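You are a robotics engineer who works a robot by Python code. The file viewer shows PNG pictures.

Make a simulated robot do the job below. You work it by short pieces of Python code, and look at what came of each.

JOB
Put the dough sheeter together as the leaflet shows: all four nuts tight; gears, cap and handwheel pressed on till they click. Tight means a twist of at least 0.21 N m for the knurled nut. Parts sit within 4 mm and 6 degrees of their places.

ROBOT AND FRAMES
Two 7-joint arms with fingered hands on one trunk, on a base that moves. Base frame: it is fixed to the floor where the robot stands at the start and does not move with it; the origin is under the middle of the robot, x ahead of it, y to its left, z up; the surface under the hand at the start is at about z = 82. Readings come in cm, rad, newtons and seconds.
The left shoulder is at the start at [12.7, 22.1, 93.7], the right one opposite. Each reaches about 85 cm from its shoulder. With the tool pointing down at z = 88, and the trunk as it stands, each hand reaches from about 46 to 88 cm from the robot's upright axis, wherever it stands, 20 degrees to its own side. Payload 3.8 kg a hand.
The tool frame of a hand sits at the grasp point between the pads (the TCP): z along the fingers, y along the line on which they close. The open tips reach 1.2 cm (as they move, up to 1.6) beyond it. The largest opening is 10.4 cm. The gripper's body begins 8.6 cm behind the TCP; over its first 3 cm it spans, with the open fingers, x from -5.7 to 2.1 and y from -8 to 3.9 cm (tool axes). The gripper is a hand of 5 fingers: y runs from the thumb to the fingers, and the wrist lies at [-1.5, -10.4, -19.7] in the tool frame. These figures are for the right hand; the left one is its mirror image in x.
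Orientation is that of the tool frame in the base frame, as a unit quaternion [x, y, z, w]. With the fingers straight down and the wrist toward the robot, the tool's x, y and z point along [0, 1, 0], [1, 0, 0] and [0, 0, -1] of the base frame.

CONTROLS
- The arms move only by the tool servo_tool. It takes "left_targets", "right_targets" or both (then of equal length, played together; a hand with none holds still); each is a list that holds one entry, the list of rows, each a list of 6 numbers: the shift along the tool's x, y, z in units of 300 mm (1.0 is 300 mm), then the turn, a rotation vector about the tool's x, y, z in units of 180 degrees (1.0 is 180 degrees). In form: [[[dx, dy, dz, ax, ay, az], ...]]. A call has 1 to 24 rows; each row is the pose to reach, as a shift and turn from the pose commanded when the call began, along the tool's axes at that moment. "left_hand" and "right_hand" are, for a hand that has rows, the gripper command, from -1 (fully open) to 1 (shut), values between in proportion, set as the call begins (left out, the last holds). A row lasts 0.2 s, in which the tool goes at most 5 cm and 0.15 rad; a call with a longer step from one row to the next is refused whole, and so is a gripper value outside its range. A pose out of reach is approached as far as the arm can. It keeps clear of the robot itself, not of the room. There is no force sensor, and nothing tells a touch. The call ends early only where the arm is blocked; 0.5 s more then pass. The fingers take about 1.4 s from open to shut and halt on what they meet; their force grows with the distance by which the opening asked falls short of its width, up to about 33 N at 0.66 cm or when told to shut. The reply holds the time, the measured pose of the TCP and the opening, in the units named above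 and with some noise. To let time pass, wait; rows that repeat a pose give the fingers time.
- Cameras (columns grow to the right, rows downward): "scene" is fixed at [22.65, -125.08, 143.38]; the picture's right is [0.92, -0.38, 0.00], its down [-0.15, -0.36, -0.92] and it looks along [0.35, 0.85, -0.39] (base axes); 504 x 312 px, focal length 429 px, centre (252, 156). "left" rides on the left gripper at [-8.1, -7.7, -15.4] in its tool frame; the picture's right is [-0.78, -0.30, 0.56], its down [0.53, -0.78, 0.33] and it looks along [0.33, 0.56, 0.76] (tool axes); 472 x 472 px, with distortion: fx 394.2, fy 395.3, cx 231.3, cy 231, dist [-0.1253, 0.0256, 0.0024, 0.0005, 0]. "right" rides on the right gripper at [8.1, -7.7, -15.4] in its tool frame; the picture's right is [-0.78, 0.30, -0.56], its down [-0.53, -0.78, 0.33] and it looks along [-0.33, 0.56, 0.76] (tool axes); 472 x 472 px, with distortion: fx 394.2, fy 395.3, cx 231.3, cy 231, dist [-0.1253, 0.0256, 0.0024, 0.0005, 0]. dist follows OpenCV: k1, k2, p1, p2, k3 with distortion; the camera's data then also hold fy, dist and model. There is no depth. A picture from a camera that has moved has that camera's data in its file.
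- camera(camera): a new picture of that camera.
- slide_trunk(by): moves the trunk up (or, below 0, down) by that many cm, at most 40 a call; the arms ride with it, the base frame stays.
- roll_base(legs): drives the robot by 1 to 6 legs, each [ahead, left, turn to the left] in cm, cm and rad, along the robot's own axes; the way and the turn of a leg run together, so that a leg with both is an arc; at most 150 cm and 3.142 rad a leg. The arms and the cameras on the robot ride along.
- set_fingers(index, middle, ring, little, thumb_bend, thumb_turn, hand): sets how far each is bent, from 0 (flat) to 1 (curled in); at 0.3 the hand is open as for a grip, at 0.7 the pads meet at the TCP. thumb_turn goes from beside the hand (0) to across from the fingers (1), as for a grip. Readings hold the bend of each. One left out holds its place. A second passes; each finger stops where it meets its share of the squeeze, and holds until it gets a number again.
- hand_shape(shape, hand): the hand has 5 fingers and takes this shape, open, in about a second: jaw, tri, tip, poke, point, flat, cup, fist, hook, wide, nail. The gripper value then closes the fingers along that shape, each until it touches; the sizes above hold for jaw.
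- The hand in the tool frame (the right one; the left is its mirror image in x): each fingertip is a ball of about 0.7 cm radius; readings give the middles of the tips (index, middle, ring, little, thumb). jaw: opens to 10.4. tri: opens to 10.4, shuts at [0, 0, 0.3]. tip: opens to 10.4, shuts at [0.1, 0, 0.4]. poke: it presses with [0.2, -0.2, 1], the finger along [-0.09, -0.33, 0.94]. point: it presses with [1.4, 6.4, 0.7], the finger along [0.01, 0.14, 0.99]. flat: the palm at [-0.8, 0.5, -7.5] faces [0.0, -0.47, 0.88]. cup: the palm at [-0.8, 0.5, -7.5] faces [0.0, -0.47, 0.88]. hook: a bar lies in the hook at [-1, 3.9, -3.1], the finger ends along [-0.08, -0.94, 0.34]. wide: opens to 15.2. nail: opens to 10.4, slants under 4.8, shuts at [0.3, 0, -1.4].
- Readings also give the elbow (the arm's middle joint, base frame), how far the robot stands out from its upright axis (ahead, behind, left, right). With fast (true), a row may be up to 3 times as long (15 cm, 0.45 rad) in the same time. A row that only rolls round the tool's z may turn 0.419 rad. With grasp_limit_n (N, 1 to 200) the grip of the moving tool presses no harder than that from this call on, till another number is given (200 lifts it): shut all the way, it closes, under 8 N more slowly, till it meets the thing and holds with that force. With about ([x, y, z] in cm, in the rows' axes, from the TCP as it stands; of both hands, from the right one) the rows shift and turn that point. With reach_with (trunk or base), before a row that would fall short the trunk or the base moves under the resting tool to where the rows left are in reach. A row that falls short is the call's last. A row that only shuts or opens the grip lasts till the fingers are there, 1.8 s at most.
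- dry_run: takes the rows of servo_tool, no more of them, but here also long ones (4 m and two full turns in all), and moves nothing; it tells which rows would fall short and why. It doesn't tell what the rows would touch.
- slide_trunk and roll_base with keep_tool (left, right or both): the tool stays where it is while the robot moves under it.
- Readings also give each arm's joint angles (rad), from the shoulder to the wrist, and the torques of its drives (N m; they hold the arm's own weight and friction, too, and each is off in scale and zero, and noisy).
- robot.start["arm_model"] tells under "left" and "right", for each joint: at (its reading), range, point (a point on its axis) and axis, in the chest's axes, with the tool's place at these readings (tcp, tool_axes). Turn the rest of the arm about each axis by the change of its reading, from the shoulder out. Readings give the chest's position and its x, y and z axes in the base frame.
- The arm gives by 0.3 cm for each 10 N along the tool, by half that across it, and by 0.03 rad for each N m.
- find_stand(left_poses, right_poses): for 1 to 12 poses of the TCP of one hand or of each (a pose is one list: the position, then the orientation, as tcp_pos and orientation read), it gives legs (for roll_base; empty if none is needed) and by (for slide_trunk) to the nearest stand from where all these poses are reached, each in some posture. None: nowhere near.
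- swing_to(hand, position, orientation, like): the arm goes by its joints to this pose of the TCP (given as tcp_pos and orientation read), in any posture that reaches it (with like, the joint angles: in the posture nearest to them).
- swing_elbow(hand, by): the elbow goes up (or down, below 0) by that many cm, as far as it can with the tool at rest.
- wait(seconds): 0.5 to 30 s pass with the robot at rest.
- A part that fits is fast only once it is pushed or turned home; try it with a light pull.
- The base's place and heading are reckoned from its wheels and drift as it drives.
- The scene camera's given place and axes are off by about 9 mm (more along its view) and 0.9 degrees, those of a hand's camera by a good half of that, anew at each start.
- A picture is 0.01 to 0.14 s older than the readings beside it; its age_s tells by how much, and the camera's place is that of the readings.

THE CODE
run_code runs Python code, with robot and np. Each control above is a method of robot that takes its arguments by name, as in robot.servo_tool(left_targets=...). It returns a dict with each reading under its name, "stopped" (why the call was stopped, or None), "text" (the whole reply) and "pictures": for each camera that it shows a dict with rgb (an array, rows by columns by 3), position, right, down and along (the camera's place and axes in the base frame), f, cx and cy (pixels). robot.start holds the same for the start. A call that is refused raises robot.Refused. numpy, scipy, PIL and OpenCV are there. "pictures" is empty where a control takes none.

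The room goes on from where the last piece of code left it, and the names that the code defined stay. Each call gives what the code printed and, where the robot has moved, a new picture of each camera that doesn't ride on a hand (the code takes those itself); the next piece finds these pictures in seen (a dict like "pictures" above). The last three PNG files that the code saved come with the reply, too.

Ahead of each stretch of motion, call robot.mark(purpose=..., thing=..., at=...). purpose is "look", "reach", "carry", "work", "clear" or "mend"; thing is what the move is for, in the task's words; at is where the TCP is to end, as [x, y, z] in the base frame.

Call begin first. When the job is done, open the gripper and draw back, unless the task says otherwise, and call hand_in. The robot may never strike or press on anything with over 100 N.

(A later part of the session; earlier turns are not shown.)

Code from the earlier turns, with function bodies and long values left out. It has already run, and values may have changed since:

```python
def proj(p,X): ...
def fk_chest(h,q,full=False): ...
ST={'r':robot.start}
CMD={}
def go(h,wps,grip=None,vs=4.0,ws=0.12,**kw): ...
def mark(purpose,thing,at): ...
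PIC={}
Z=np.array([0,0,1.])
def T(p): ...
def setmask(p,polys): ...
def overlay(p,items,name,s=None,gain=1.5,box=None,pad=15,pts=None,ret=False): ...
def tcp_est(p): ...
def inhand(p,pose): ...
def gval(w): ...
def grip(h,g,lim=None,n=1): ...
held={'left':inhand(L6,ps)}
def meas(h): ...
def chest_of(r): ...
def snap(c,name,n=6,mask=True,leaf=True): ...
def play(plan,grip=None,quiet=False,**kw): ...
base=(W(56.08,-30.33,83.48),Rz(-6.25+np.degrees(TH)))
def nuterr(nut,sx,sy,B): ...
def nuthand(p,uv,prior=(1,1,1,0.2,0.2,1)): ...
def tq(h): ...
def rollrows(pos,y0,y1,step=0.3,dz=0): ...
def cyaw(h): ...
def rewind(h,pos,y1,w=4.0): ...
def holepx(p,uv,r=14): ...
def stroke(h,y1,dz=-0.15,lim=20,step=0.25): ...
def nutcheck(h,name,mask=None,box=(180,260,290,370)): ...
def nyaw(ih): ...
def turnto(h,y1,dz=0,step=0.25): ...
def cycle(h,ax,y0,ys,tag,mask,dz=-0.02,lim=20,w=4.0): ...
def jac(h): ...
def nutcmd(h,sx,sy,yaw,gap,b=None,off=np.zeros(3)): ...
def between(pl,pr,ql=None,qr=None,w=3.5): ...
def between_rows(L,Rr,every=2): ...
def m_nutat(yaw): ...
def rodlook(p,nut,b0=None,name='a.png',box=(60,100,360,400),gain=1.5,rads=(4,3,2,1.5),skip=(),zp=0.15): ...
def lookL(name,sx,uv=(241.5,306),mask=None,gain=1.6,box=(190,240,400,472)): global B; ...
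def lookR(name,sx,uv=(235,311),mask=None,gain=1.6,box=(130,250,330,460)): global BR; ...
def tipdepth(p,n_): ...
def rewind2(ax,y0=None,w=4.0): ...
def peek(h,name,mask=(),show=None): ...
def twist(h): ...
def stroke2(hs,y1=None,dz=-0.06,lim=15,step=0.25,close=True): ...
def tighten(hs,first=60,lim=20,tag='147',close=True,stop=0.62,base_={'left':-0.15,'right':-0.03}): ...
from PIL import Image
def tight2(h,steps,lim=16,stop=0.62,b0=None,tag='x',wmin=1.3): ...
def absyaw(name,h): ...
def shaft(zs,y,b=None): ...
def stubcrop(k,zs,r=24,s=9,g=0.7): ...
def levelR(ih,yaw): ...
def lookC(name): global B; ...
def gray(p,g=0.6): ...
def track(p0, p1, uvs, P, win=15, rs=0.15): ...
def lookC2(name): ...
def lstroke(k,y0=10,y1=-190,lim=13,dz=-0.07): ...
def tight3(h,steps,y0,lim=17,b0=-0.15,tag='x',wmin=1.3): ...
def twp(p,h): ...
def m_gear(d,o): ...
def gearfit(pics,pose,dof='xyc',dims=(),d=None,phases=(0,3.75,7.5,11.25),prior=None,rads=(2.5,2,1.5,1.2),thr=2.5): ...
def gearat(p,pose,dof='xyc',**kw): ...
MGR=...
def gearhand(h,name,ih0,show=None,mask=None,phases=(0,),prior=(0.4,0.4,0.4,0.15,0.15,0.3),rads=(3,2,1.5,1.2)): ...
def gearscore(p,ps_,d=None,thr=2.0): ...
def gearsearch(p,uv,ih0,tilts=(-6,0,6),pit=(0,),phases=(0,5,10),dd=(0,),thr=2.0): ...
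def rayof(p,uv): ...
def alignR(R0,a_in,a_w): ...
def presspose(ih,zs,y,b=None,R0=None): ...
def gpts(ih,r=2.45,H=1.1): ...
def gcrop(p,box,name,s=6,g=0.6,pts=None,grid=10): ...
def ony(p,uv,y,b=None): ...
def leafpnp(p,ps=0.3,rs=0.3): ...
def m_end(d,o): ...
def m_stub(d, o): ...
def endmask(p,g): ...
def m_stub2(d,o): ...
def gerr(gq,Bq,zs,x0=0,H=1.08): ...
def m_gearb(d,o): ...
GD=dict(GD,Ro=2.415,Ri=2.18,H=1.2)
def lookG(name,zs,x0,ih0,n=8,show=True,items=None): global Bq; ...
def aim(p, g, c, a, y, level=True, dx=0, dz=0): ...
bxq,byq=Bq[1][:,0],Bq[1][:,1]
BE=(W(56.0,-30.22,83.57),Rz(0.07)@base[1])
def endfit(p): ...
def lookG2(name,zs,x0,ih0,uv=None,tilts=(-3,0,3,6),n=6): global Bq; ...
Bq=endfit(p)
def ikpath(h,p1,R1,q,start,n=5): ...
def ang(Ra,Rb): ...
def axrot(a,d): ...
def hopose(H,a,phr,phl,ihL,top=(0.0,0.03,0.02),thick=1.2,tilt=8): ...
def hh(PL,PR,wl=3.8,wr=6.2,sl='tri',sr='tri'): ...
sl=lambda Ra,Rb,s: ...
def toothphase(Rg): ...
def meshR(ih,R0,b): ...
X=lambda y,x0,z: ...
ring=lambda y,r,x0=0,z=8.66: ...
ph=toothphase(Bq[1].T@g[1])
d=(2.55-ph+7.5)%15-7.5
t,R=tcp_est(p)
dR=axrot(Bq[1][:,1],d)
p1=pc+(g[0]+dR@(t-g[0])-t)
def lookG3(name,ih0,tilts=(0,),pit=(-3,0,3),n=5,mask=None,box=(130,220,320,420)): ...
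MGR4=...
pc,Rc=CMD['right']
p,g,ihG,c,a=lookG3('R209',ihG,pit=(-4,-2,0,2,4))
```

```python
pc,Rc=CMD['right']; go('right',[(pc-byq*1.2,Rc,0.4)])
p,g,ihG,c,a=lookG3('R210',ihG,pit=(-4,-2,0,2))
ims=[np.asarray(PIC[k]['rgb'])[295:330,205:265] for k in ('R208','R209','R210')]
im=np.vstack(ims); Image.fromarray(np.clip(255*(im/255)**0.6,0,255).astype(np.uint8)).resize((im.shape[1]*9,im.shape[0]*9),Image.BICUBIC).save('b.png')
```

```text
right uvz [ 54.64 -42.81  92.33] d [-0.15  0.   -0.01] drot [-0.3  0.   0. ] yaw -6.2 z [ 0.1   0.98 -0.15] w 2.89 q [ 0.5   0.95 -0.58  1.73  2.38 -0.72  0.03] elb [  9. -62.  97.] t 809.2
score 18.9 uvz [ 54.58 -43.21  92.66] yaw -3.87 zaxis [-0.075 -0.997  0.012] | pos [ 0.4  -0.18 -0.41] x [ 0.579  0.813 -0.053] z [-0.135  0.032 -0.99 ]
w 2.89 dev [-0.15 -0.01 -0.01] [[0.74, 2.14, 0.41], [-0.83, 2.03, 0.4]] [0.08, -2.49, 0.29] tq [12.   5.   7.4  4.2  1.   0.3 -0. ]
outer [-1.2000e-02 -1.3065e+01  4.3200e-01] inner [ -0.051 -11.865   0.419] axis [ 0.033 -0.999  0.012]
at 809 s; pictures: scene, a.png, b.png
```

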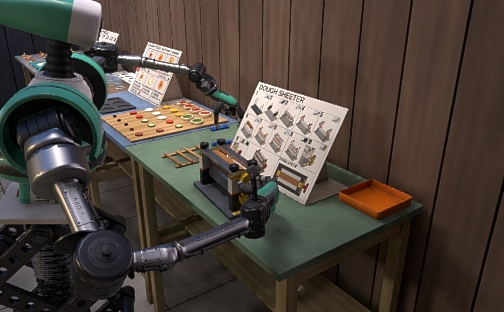

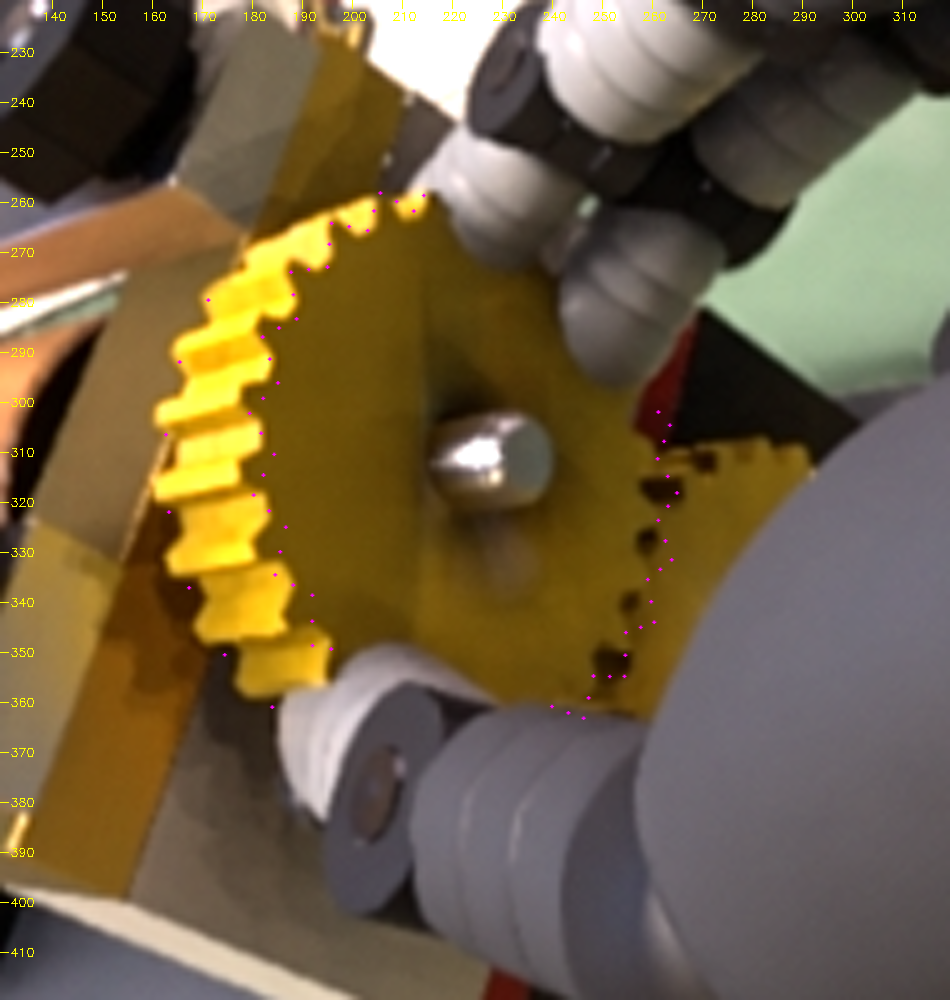

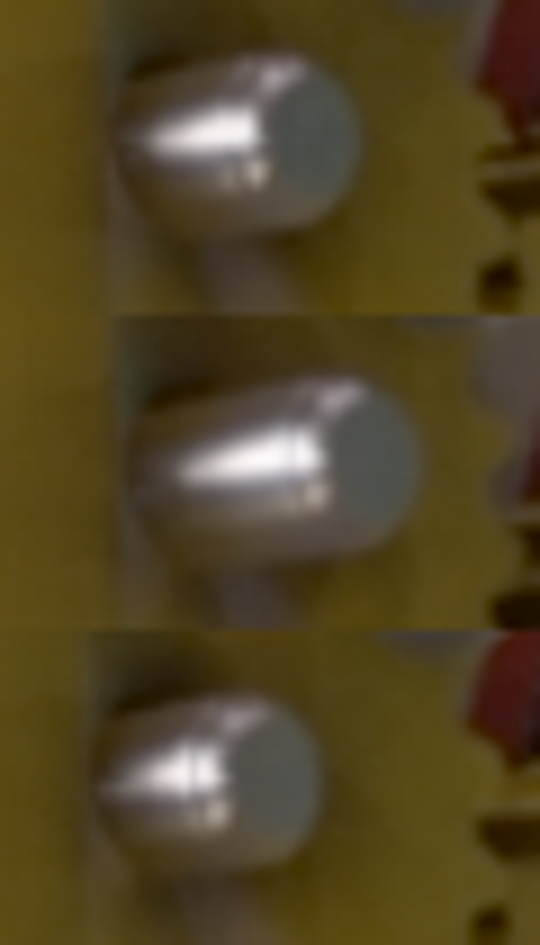

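```python
mark('mend','second gear (grip anew, press again)',shaft(8.66,-12.5))
play({'right':[CMD['right']]},{'right':gval(6.0)},grasp_limit_n=200)
p=snap('right','R211',n=8,mask=False,leaf=False); setmask(p,MGR); t,R=tcp_est(p)
g,ih=gearsearch(p,(222,311),(np.array([0.25,-0.1,0.0]),ihG[1]),tilts=(-3,0),pit=(-3,0),phases=(-5,0,5),thr=1.2); c,a=gerr(g,BE,8.66,0,1.2); print(toothphase(BE[1].T@g[1]))
setmask(p,[]); overlay(p,[(m_gear,GD,g)],'a.png',gain=2.2,box=(130,220,320,420),s=5)
```

```text
right uvz [ 54.74 -42.89  92.34] d [-0.04 -0.08  0.  ] drot [-0.3  0.   0. ] yaw -6.2 z [ 0.1   0.98 -0.15] w 6.2 q [ 0.5   0.95 -0.58  1.73  2.39 -0.72  0.03] elb [  9. -62.  97.] t 810.6
score 27.7 uvz [ 54.73 -42.83  92.55] yaw -2.39 zaxis [-0.079 -0.995  0.059] | pos [ 0.29 -0.05  0.04] x [ 0.566  0.824 -0.027] z [-0.088  0.027 -0.996]
outer [  0.098 -12.672   0.316] inner [  0.063 -11.474   0.246] axis [ 0.029 -0.998  0.059]
12.876433718858188
at 811 s; pictures: scene, a.png
```

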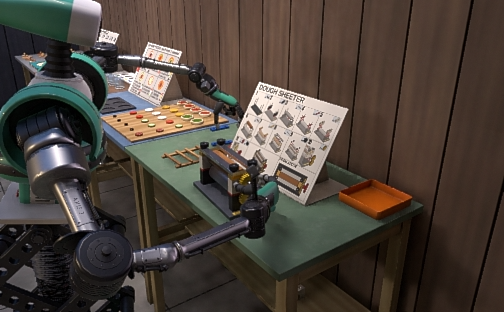

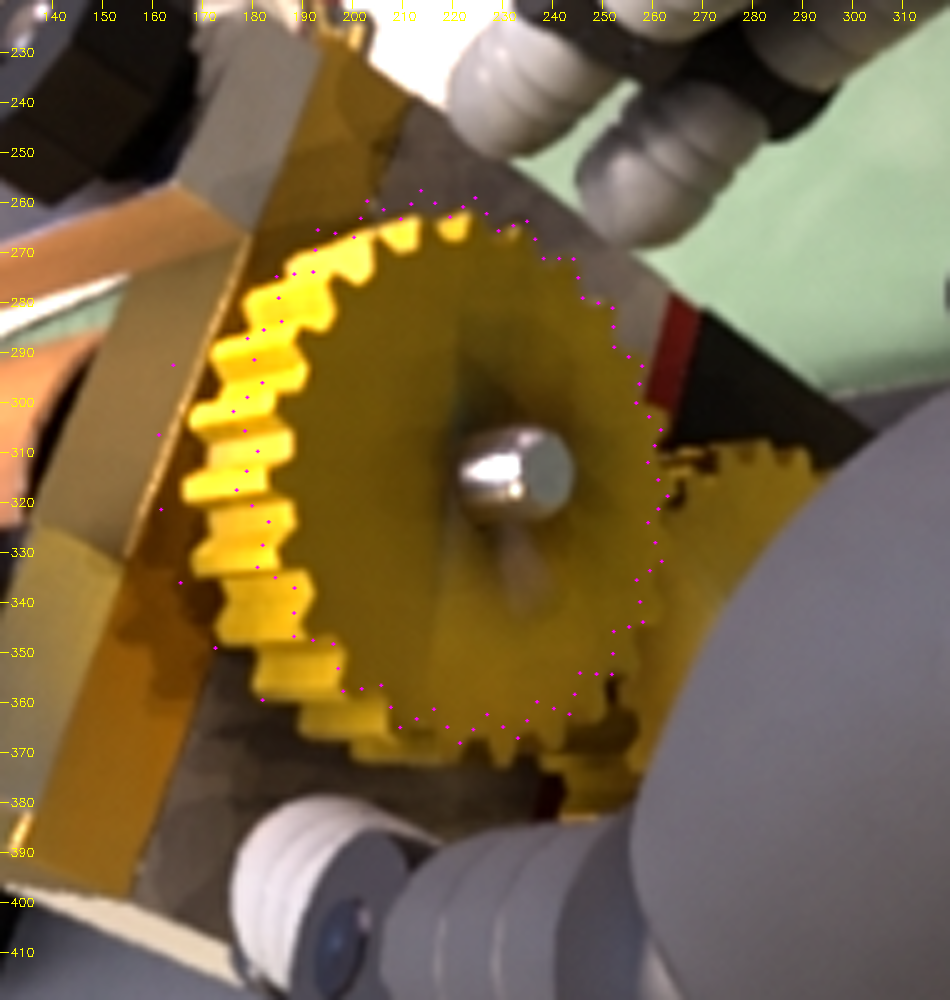

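```python
setmask(p,MGR)
g,ih=gearsearch(p,(226.5,315),(np.array([0.05,-0.1,0.0]),inhand(PIC['R206'],g)[1]*0+ihG[1]),tilts=(-3,0,3),pit=(-3,0),phases=(-5,0,5),thr=1.2); c,a=gerr(g,BE,8.66,0,1.2); print(toothphase(BE[1].T@g[1]))
setmask(p,[]); overlay(p,[(m_gear,GD,g)],'a.png',gain=2.2,box=(130,220,320,420),s=5)
```

```text
score 73.5 uvz [ 54.65 -42.8   92.22] yaw -6.47 zaxis [-0.107 -0.994 -0.006] | pos [-0.03 -0.12  0.11] x [ 0.667  0.738 -0.103] z [-0.154  0.001 -0.988]
outer [  0.016 -12.653  -0.014] inner [ 1.5000e-02 -1.1453e+01 -6.0000e-03] axis [ 0.    -1.    -0.006]
4.839360015725177
at 811 s; pictures: a.png
```

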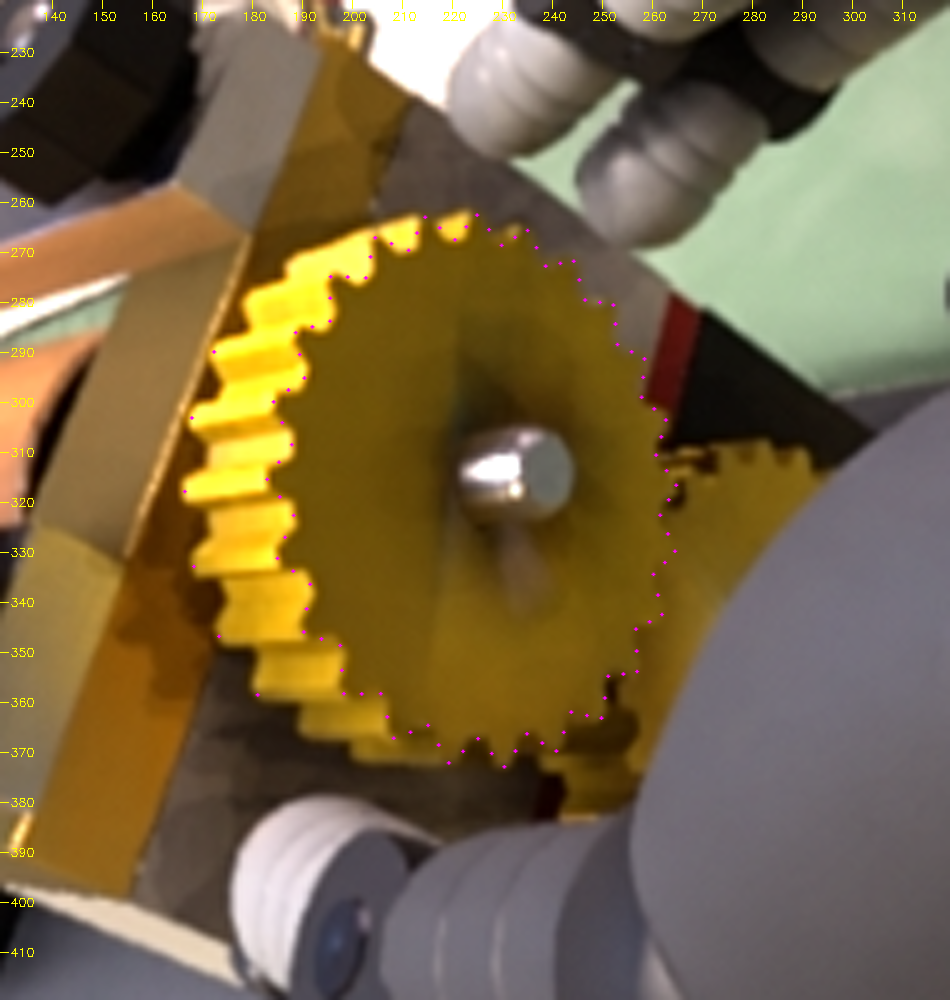

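```python
pc,Rc=CMD['right']; t,R=tcp_est(p); d=g[0]-(t+R@np.array([0.06,-0.15,0.26]))
play({'right':[(pc+d,Rc)]},quiet=True); grip('right',1,lim=14)
p,g,ihG,c,a=lookG3('R212',(np.array([0.08,-0.15,0.24]),ih[1]),pit=(-2,0,2)); print(toothphase(BE[1].T@g[1]))
```

```text
right uvz [ 54.69 -42.95  92.17] d [-0.11  0.03 -0.09] drot [-0.3  0.   0. ] yaw -6.2 z [ 0.1   0.98 -0.15] w 3.68 q [ 0.5   0.95 -0.58  1.73  2.39 -0.73  0.03] elb [  9. -62.  97.] t 812.8
[[0.87, 2.49, 0.43], [-0.87, 2.33, 0.35], [-2.42, -0.64, -5.95], [-3.59, -0.73, -6.67], [-0.02, -2.89, 0.33]] [0.56, 0.57, 0.98, 0.99, 0.55, 1.0]
score 44.9 uvz [ 54.58 -43.02  92.26] yaw -5.53 zaxis [-0.107 -0.994  0.012] | pos [ 0.14 -0.12  0.11] x [ 0.69   0.718 -0.094] z [-0.137  0.001 -0.991]
w 3.68 dev [-0.11  0.01 -0.09] [[0.87, 2.49, 0.43], [-0.87, 2.33, 0.35]] [-0.02, -2.89, 0.33] tq [11.4  5.3  6.6  4.1  0.7  0.2 -0.2]
outer [ -0.03  -12.874   0.029] inner [ -0.03  -11.674   0.015] axis [ 0.001 -1.     0.012]
3.2032500621424163
at 813 s; pictures: scene, a.png
```

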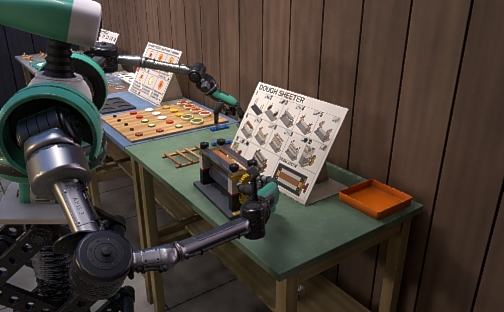

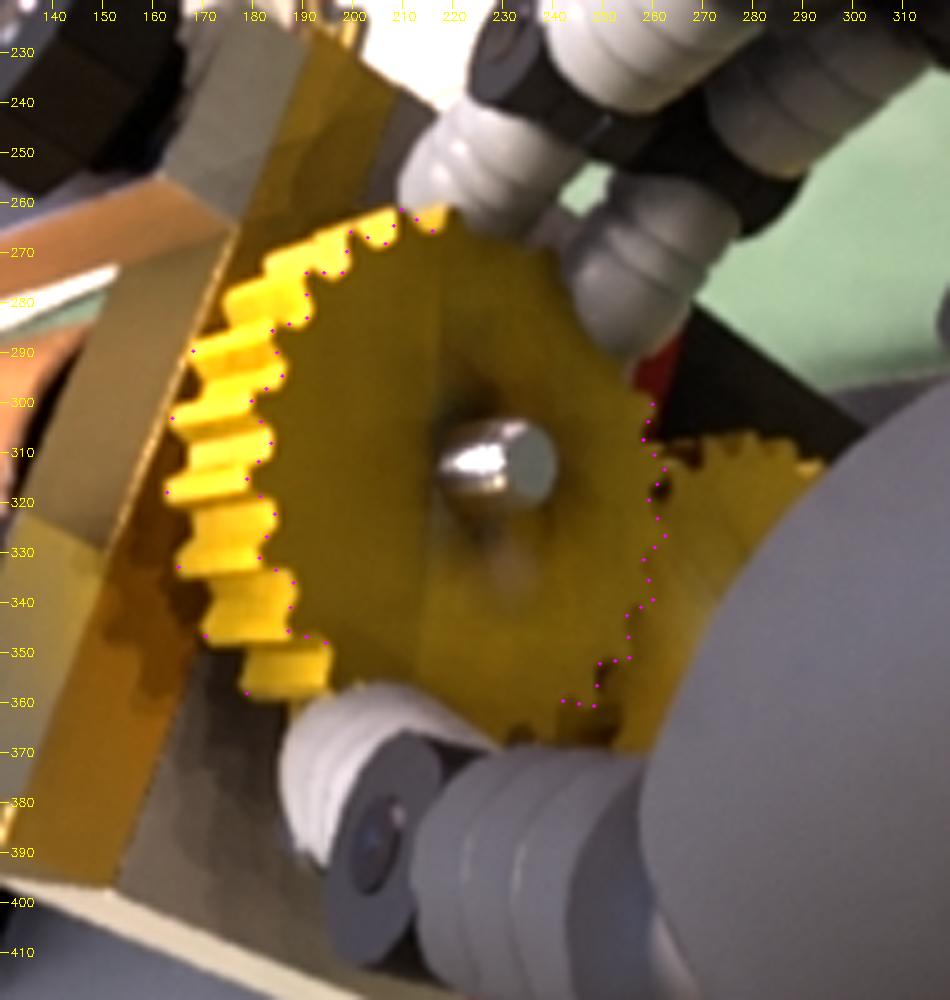

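```python
mark('work','second gear (press on the upper shaft)',shaft(8.66,-12.3))
pc,Rc=CMD['right']; go('right',[(pc+byq*0.7-Z*0.08,Rc,0.35),(pc+byq*1.4-Z*0.1,Rc,0.24)])
p,g,ihG,c,a=lookG3('R213',ihG,pit=(-2,0,2),tilts=(-2,0,2)); print(toothphase(BE[1].T@g[1]))
```

```text
right uvz [ 54.78 -42.31  92.16] d [-0.17 -0.72 -0.  ] drot [-0.3  0.1 -0.1] yaw -6.4 z [ 0.1   0.98 -0.15] w 3.69 q [ 0.5   0.95 -0.59  1.74  2.37 -0.7   0.04] elb [  9. -62.  97.] t 814.3
score 48.2 uvz [ 54.62 -42.16  92.43] yaw -6.70 zaxis [-0.111 -0.994 -0.007] | pos [ 0.14 -0.16  0.01] x [ 0.695  0.711 -0.108] z [-0.155  0.002 -0.988]
w 3.69 dev [-0.09 -0.74 -0.  ] [[0.84, 2.38, 0.37], [-0.87, 2.33, 0.35]] [-0.02, -2.89, 0.33] tq [12.   1.2  4.6  7.3  0.8 -0.4 -0.1]
outer [ -0.085 -12.02    0.198] inner [ -0.082 -10.82    0.206] axis [-0.003 -1.    -0.007]
2.5904774269813373
at 814 s; pictures: scene, a.png
```

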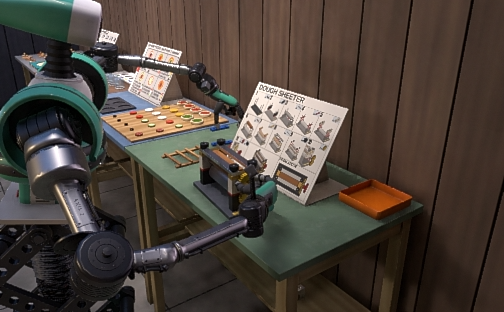

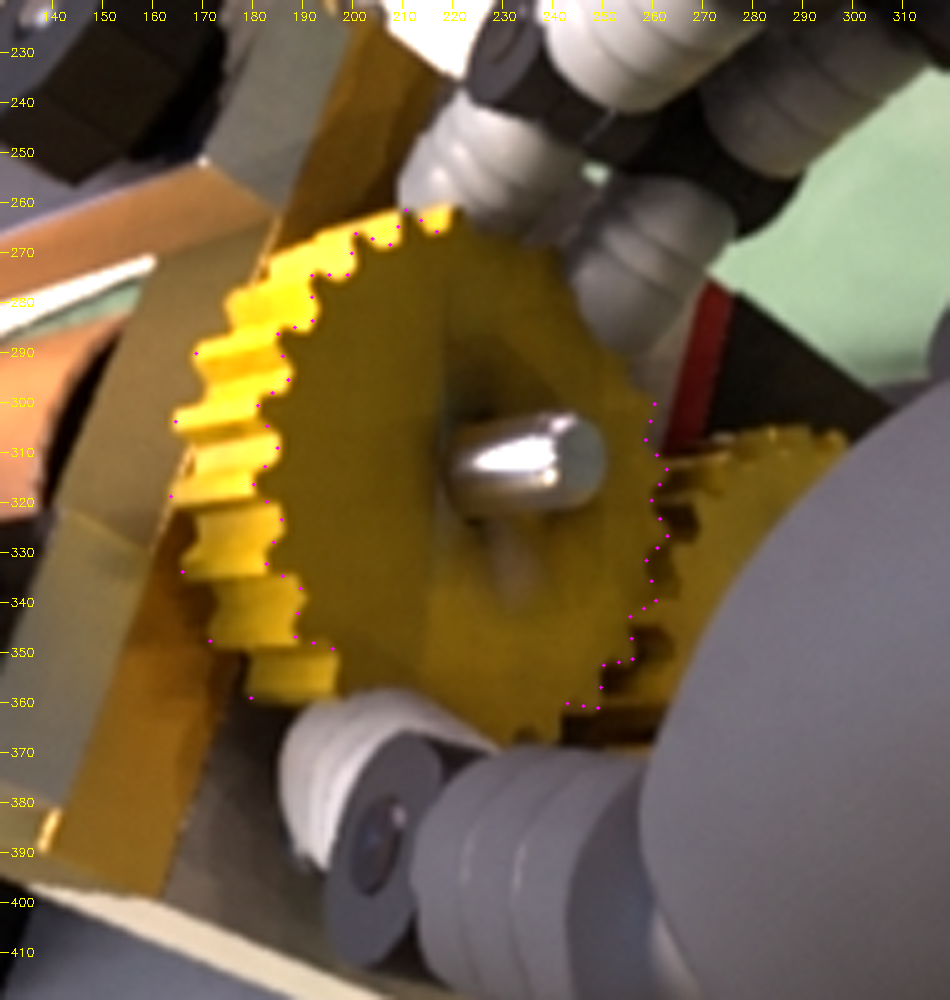

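```python
pc,Rc=CMD['right']; go('right',[(pc-byq*1.38+Z*0.05,Rc,0.46)])
p,g,ihG,c,a=lookG3('R214',ihG,pit=(-2,0,2))
ims=[np.asarray(PIC[k]['rgb'])[295:330,205:265] for k in ('R209','R213','R214')]
im=np.vstack(ims); Image.fromarray(np.clip(255*(im/255)**0.6,0,255).astype(np.uint8)).resize((im.shape[1]*9,im.shape[0]*9),Image.BICUBIC).save('b.png')
```

```text
right uvz [ 54.74 -42.98  92.25] d [-0.06 -0.03  0.04] drot [-0.2 -0.1  0.1] yaw -6.2 z [ 0.1   0.98 -0.15] w 3.48 q [ 0.51  0.95 -0.59  1.72  2.4  -0.73  0.02] elb [  9. -62.  98.] t 815.5
score 46.3 uvz [ 54.62 -42.76  92.42] yaw -6.11 zaxis [-0.107 -0.994  0.001] | pos [ 0.17 -0.13  0.18] x [ 0.662  0.743 -0.099] z [-0.148  0.    -0.989]
w 3.48 dev [-0.06 -0.03  0.04] [[0.88, 2.53, 0.4], [-0.85, 2.36, 0.46]] [0.14, -2.91, 0.34] tq [12.2  5.   7.   3.8  0.9  0.3 -0.1]
outer [ -0.019 -12.616   0.191] inner [ -0.019 -11.416   0.191] axis [ 0.001 -1.     0.001]
at 815 s; pictures: scene, a.png, b.png
```

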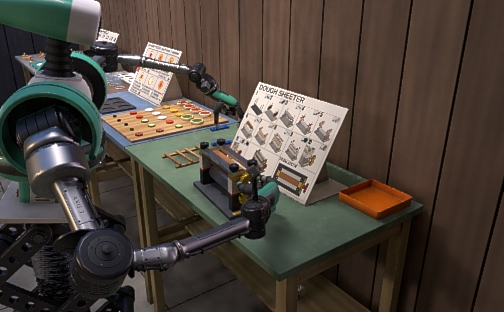

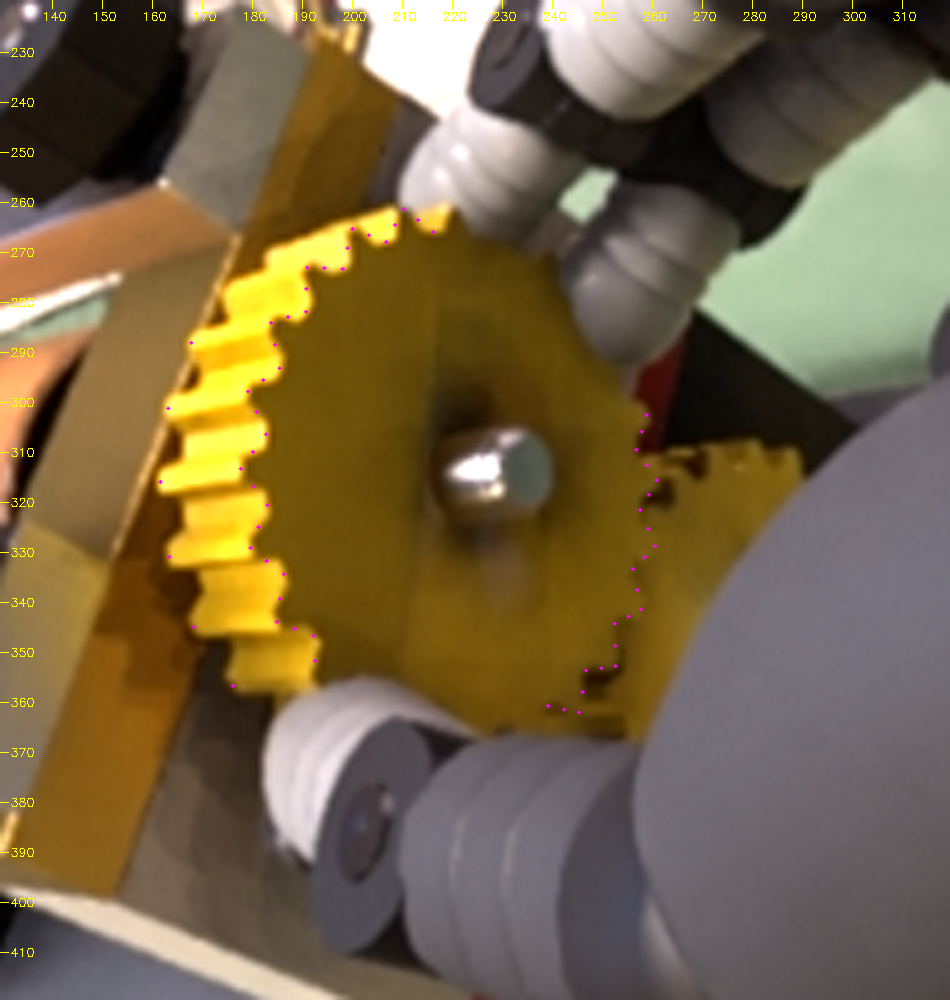

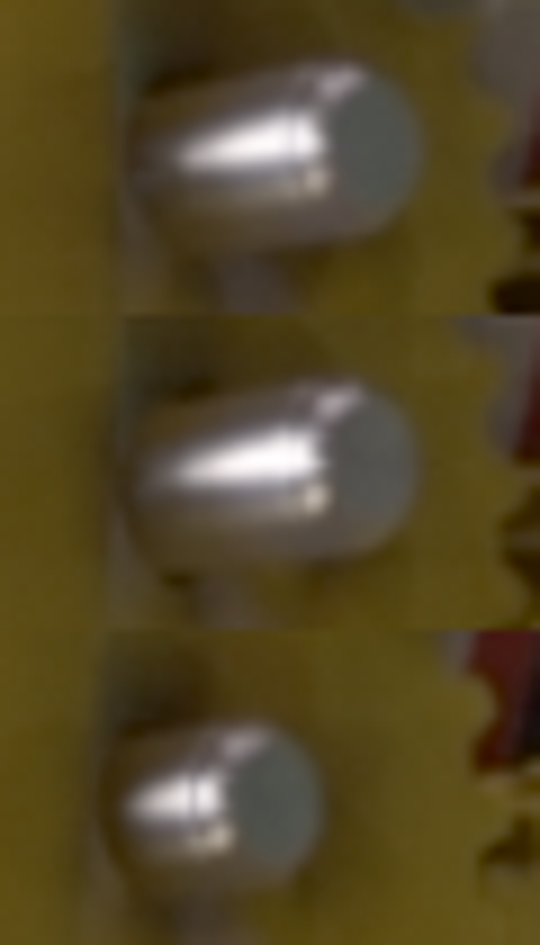

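```python
mark('mend','second gear (lift clear, press home again)',shaft(8.66,-15.2))
pc,Rc=CMD['right']; go('right',[(pc-byq*2.75-Z*0.1,Rc,0.7)])
p,g,ihG,c,a=lookG2('R215',8.66,0.0,ihG,tilts=(0,),n=6); print(toothphase(Bq[1].T@g[1]))
def force(h,r1,r0):
    q=np.array(r1[h+'_joint angles']); ch=chest_of(r1); pp,RR,pts,axs=fk_chest(h,q,True); J=np.cross(axs,pp-pts)/100
    dt=np.array(r1[h+'_joint torques'])-np.array(r0[h+'_joint torques']); F=np.linalg.lstsq(J[:6],dt[:6],rcond=None)[0]; return (base[1].T@ch[1]@F).round(1)
for k,k0 in (('R194','R193'),('R195','R193'),('R196','R193'),('R197','R193'),('R198','R193'),('R208','R207'),('R209','R207'),('R210','R207'),('R213','R212'),('R214','R212')):
    print(k,force('right',PIC[k]['rd'],PIC[k0]['rd']))
```

```text
right uvz [ 54.52 -45.67  92.19] d [0.02 0.02 0.07] drot [-0.3 -0.  -0. ] yaw -6.3 z [ 0.1   0.98 -0.15] w 3.46 q [ 0.5   0.96 -0.55  1.66  2.43 -0.8  -0.01] elb [  9. -62.  98.] t 816.6
score 41.6 uvz [ 54.4  -45.53  92.35] yaw -5.45 zaxis [-0.104 -0.994  0.011] | pos [ 0.14 -0.13  0.17] x [ 0.669  0.737 -0.091] z [-0.139  0.004 -0.99 ]
w 3.46 dev [0.02 0.02 0.07] [[0.81, 2.44, 0.45], [-0.92, 2.45, 0.44]] [-0.02, -2.91, 0.3] tq [12.11  5.51  6.69  3.66  0.83  0.14 -0.05]
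end uvz [ 56.02 -30.35  83.67] yaw -6.00 zaxis [-0.001  0.001  1.   ] score 34
outer [-1.0000e-02 -1.5272e+01  3.0000e-03] inner [-1.1000e-02 -1.4072e+01 -9.0000e-03] axis [ 0.   -1.    0.01]
4.827583580202543
R194 [-1.8  0.7  1.9]
R195 [-2.3  5.2  2.5]
R196 [ 1.3 10.5  1. ]
R197 [-0.5 -2.3  2.3]
R198 [ 4.2 -3.3  1.2]
R208 [ 1.  -0.7  3.1]
R209 [1.2 9.  4.2]
R210 [ 0.6 -1.5  3.1]
R213 [ 4.  11.   0.3]
R214 [1.9 0.3 0.6]
at 817 s; pictures: scene, a.png
```

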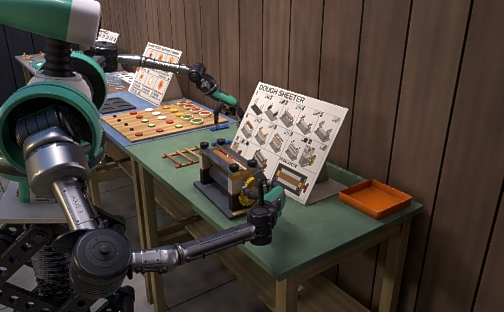

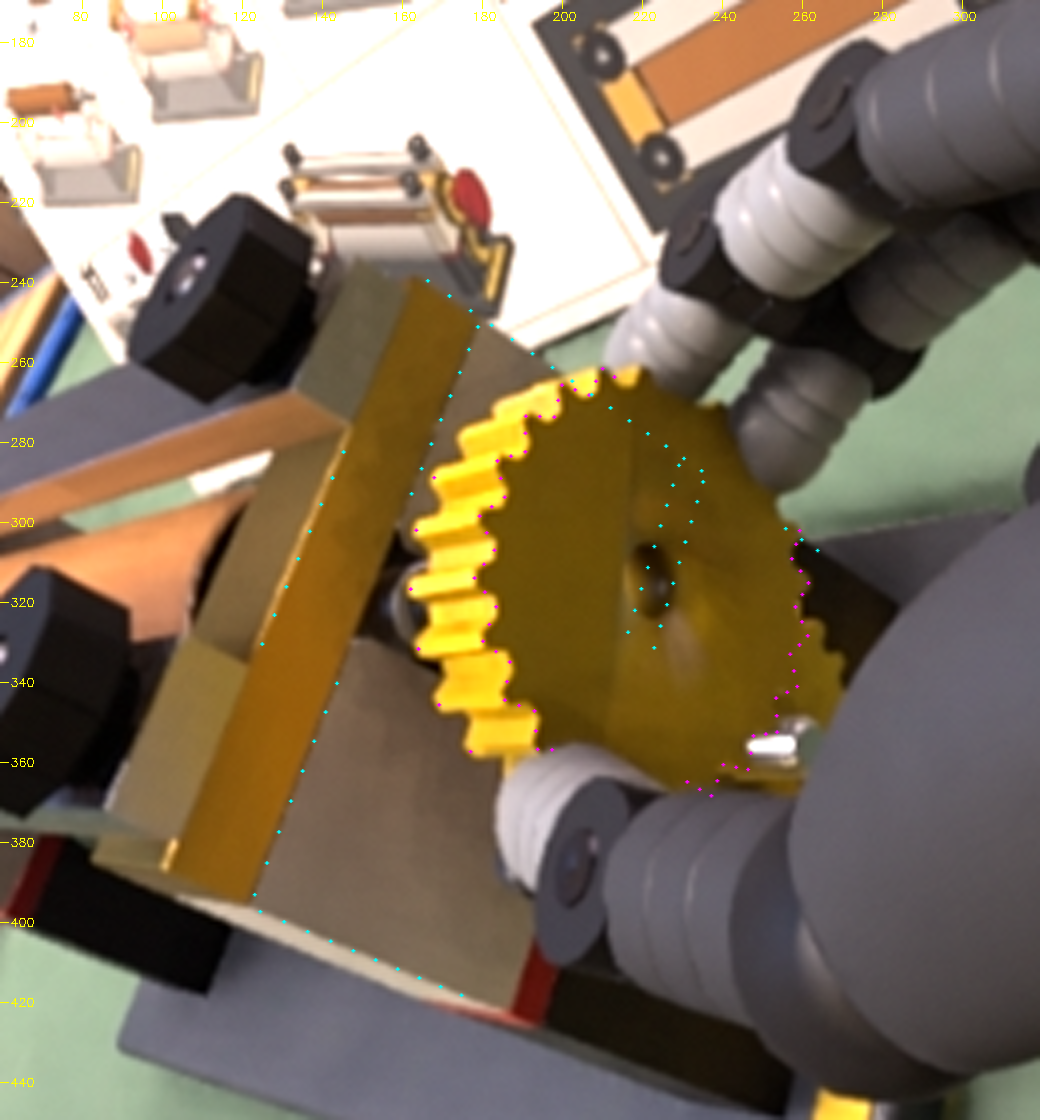

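```python
mark('work','second gear (press on the upper shaft)',shaft(8.66,-12.3))
pc,Rc=CMD['right']; t,R=tcp_est(p); dR=axrot(Bq[1][:,1],-1.5); p1=pc+(g[0]+dR@(t-g[0])-t)
go('right',[(p1+byq*1.3+Z*0.07,dR@Rc,0.33)])
p,g,ihG,c,a=lookG3('R216',ihG,pit=(-2,0,2),tilts=(-2,0,2)); print(toothphase(BE[1].T@g[1]),force('right',PIC['R216']['rd'],PIC['R207']['rd']))
```

```text
right uvz [ 54.73 -44.36  92.22] d [0.09 0.04 0.03] drot [-0.  -0.   0.1] yaw -6.1 z [ 0.1   0.98 -0.15] w 3.29 q [ 0.49  0.94 -0.55  1.68  2.42 -0.77 -0.03] elb [  9. -62.  97.] t 817.9
score 40.3 uvz [ 54.56 -44.16  92.29] yaw -4.55 zaxis [-0.096 -0.995  0.017] | pos [ 0.17 -0.13  0.12] x [ 0.696  0.713 -0.082] z [-0.129  0.011 -0.992]
w 3.29 dev [0.08 0.05 0.03] [[0.92, 2.33, 0.38], [-0.9, 2.18, 0.36]] [-0.01, -2.64, 0.32] tq [11.8  4.5  6.4  3.5  0.8  0.2 -0.2]
outer [  0.067 -14.012   0.057] inner [  0.053 -12.812   0.037] axis [ 0.012 -1.     0.017]
1.3486801754763391 [ 2.7 -0.1  0.9]
at 818 s; pictures: scene, a.png
```

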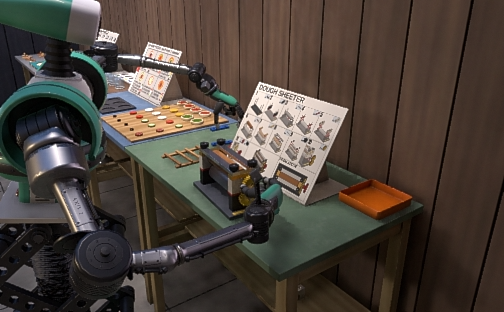

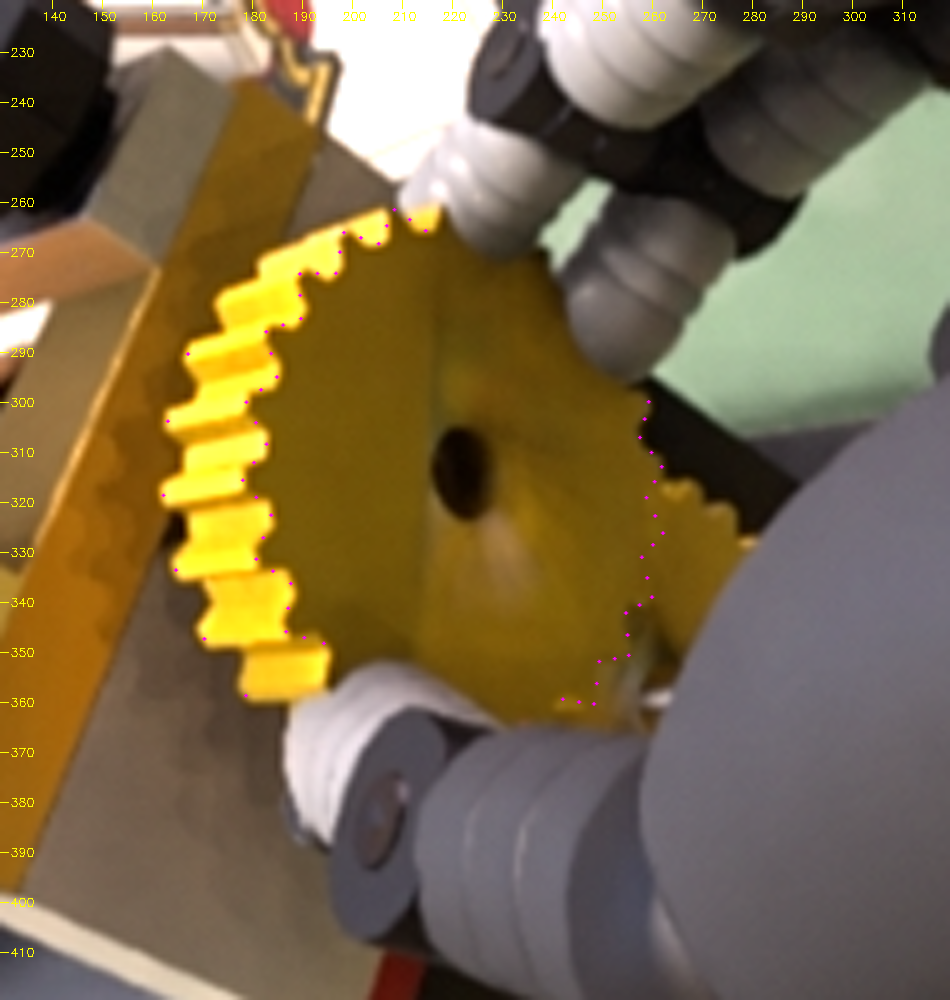

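```python
pc,Rc=CMD['right']; go('right',[(pc+byq*1.9-Z*0.12-bxq*0.05,Rc,0.65),(pc+byq*3.05-Z*0.14-bxq*0.05,Rc,0.3)])
p,g,ihG,c,a=lookG3('R217',ihG,pit=(-2,0,2),tilts=(-2,0,2),n=3); print(toothphase(BE[1].T@g[1]),force('right',PIC['R217']['rd'],PIC['R216']['rd']))
```

```text
right uvz [ 54.97 -42.24  92.09] d [ 0.05 -0.88  0.04] drot [ 0.1 -0.  -0.5] yaw -6.7 z [ 0.11  0.98 -0.14] w 3.12 q [ 0.48  0.92 -0.57  1.73  2.37 -0.7   0.  ] elb [ 10. -61.  97.] t 819.6
score 19.4 uvz [ 54.95 -41.87  91.98] yaw 5.23 zaxis [-0.036 -0.989  0.142] | pos [ 0.08 -0.02  0.34] x [0.687 0.724 0.054] z [-0.002  0.076 -0.997]
w 3.12 dev [ 0.14 -0.87  0.04] [[1.03, 2.09, 0.42], [-0.86, 2.04, 0.32]] [-0.32, -2.47, 0.27] tq [10.6  0.9  3.9  8.8  1.  -0.8 -0.1]
outer [  0.208 -11.698  -0.249] inner [  0.123 -10.513  -0.419] axis [ 0.071 -0.987  0.142]
2.9737244165720114 [-3.1 10.7  1.5]
at 820 s; pictures: scene, a.png
```

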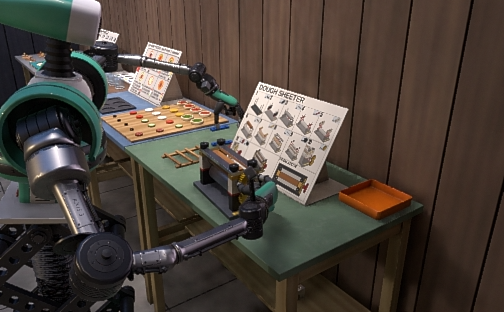

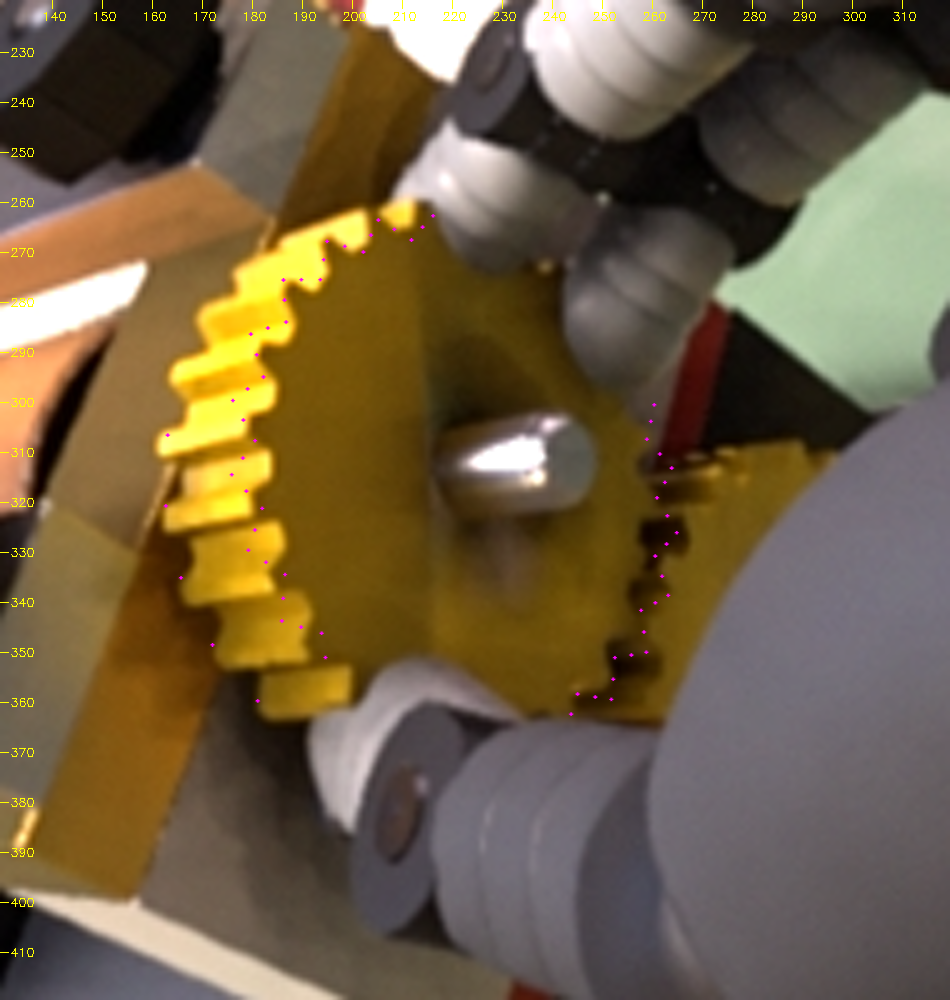

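```python
def lookG3(name,ih0,tilts=(0,),pit=(-3,0,3),n=5,mask=None,box=(130,220,320,420),phases=(-6,-3,0,3,6),uv=None):
    p=snap('right',name,n=n,mask=False,leaf=False); setmask(p,mask or MGR4); t,R=tcp_est(p)
    g,ih=gearsearch(p,uv or np.array(proj(p,t+R@ih0[0])).ravel(),ih0,tilts=tilts,pit=pit,phases=phases,thr=1.2)
    print('w',ST['r']['right_gripper_width'],'dev',(base[1].T@(meas('right')[0]-CMD['right'][0])).round(2),ST['r']['right_fingertips'][:2],ST['r']['right_fingertips'][4],'F',force('right',p['rd'],PIC['R216']['rd']))
    c,a=gerr(g,BE,8.66,0,1.2); print('phase %.1f'%toothphase(BE[1].T@g[1])); overlay(p,[(m_gear,GD,g)],'a.png',gain=2.2,box=box,s=5); return p,g,ih,c,a
ihG0=inhand(PIC['R216'],gearsearch(PIC['R216'],(222,314),held['right'],tilts=(0,),phases=(0,3,6,9,12),thr=1.2)[0])
pc,Rc=CMD['right']; go('right',[(pc+byq*0.5,Rc,0.25)])
p,g,ihG,c,a=lookG3('R218',ihG0,pit=(0,3),tilts=(0,),n=3)
```

```text
score 40.6 uvz [ 54.56 -44.16  92.29] yaw -4.99 zaxis [-0.096 -0.995  0.017] | pos [ 0.17 -0.13  0.12] x [ 0.49   0.87  -0.054] z [-0.129  0.011 -0.992]
right uvz [ 54.88 -41.79  91.83] d [-0.1  -0.93 -0.22] drot [-0.3  0.5 -0.1] yaw -6.3 z [ 0.11  0.98 -0.15] w 3.05 q [ 0.48  0.92 -0.58  1.74  2.36 -0.7   0.01] elb [  9. -61.  97.] t 820.5
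score 23.2 uvz [ 54.79 -41.55  91.95] yaw -9.60 zaxis [-0.209 -0.976  0.068] | pos [ 0.17 -0.04  0.19] x [ 0.544  0.829 -0.132] z [-0.085 -0.102 -0.991]
w 3.05 dev [ 0.   -0.94 -0.22] [[1.0, 2.21, 0.45], [-0.99, 1.8, 0.35]] [-0.32, -2.42, 0.18] F [ 0.1 16.   7.4]
outer [  0.02  -11.389  -0.282] inner [  0.143 -10.198  -0.363] axis [-0.103 -0.992  0.068]
phase 12.3
at 821 s; pictures: scene, a.png
```

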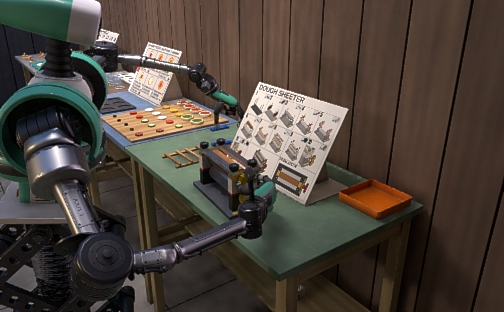

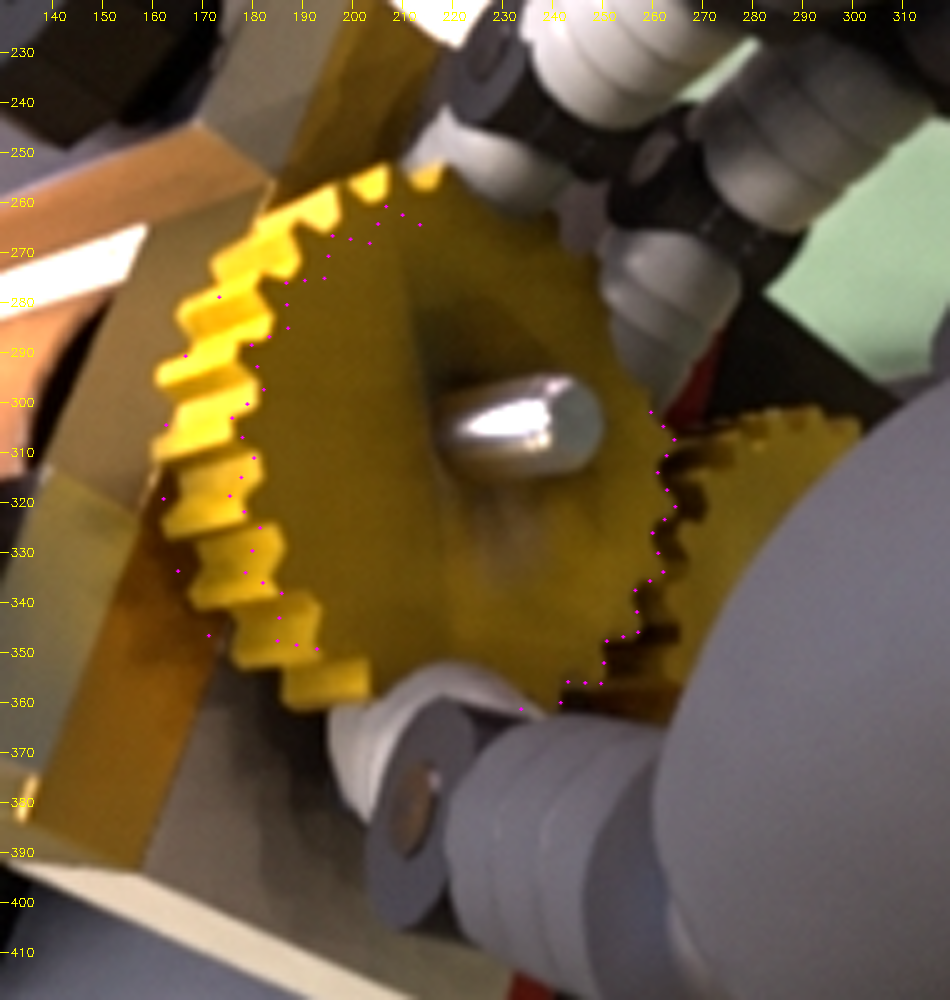

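```python
pc,Rc=CMD['right']; go('right',[(pc-byq*1.65+Z*0.1,Rc,0.42)])
p=snap('right','R219',n=5,mask=False,leaf=False); gcrop(p,(130,220,320,420),'a.png',5,0.6); print(force('right',p['rd'],PIC['R216']['rd']),(base[1].T@(meas('right')[0]-CMD['right'][0])).round(2))
ims=[np.asarray(PIC[k]['rgb'])[290:330,205:265] for k in ('R217','R218','R219')]
im=np.vstack(ims); Image.fromarray(np.clip(255*(im/255)**0.6,0,255).astype(np.uint8)).resize((im.shape[1]*8,im.shape[0]*8),Image.BICUBIC).save('b.png')
```

```text
right uvz [ 54.68 -42.24  92.15] d [-0.12  0.26  0.  ] drot [0.1 0.1 0.1] yaw -6.2 z [ 0.1   0.98 -0.14] w 0.25 q [ 0.49  0.93 -0.59  1.72  2.4  -0.72 -0.02] elb [ 10. -61.  97.] t 825.2
[-1.  -3.2 -2.2] [-0.14  0.25  0.  ]
at 825 s; pictures: scene, a.png, b.png
```

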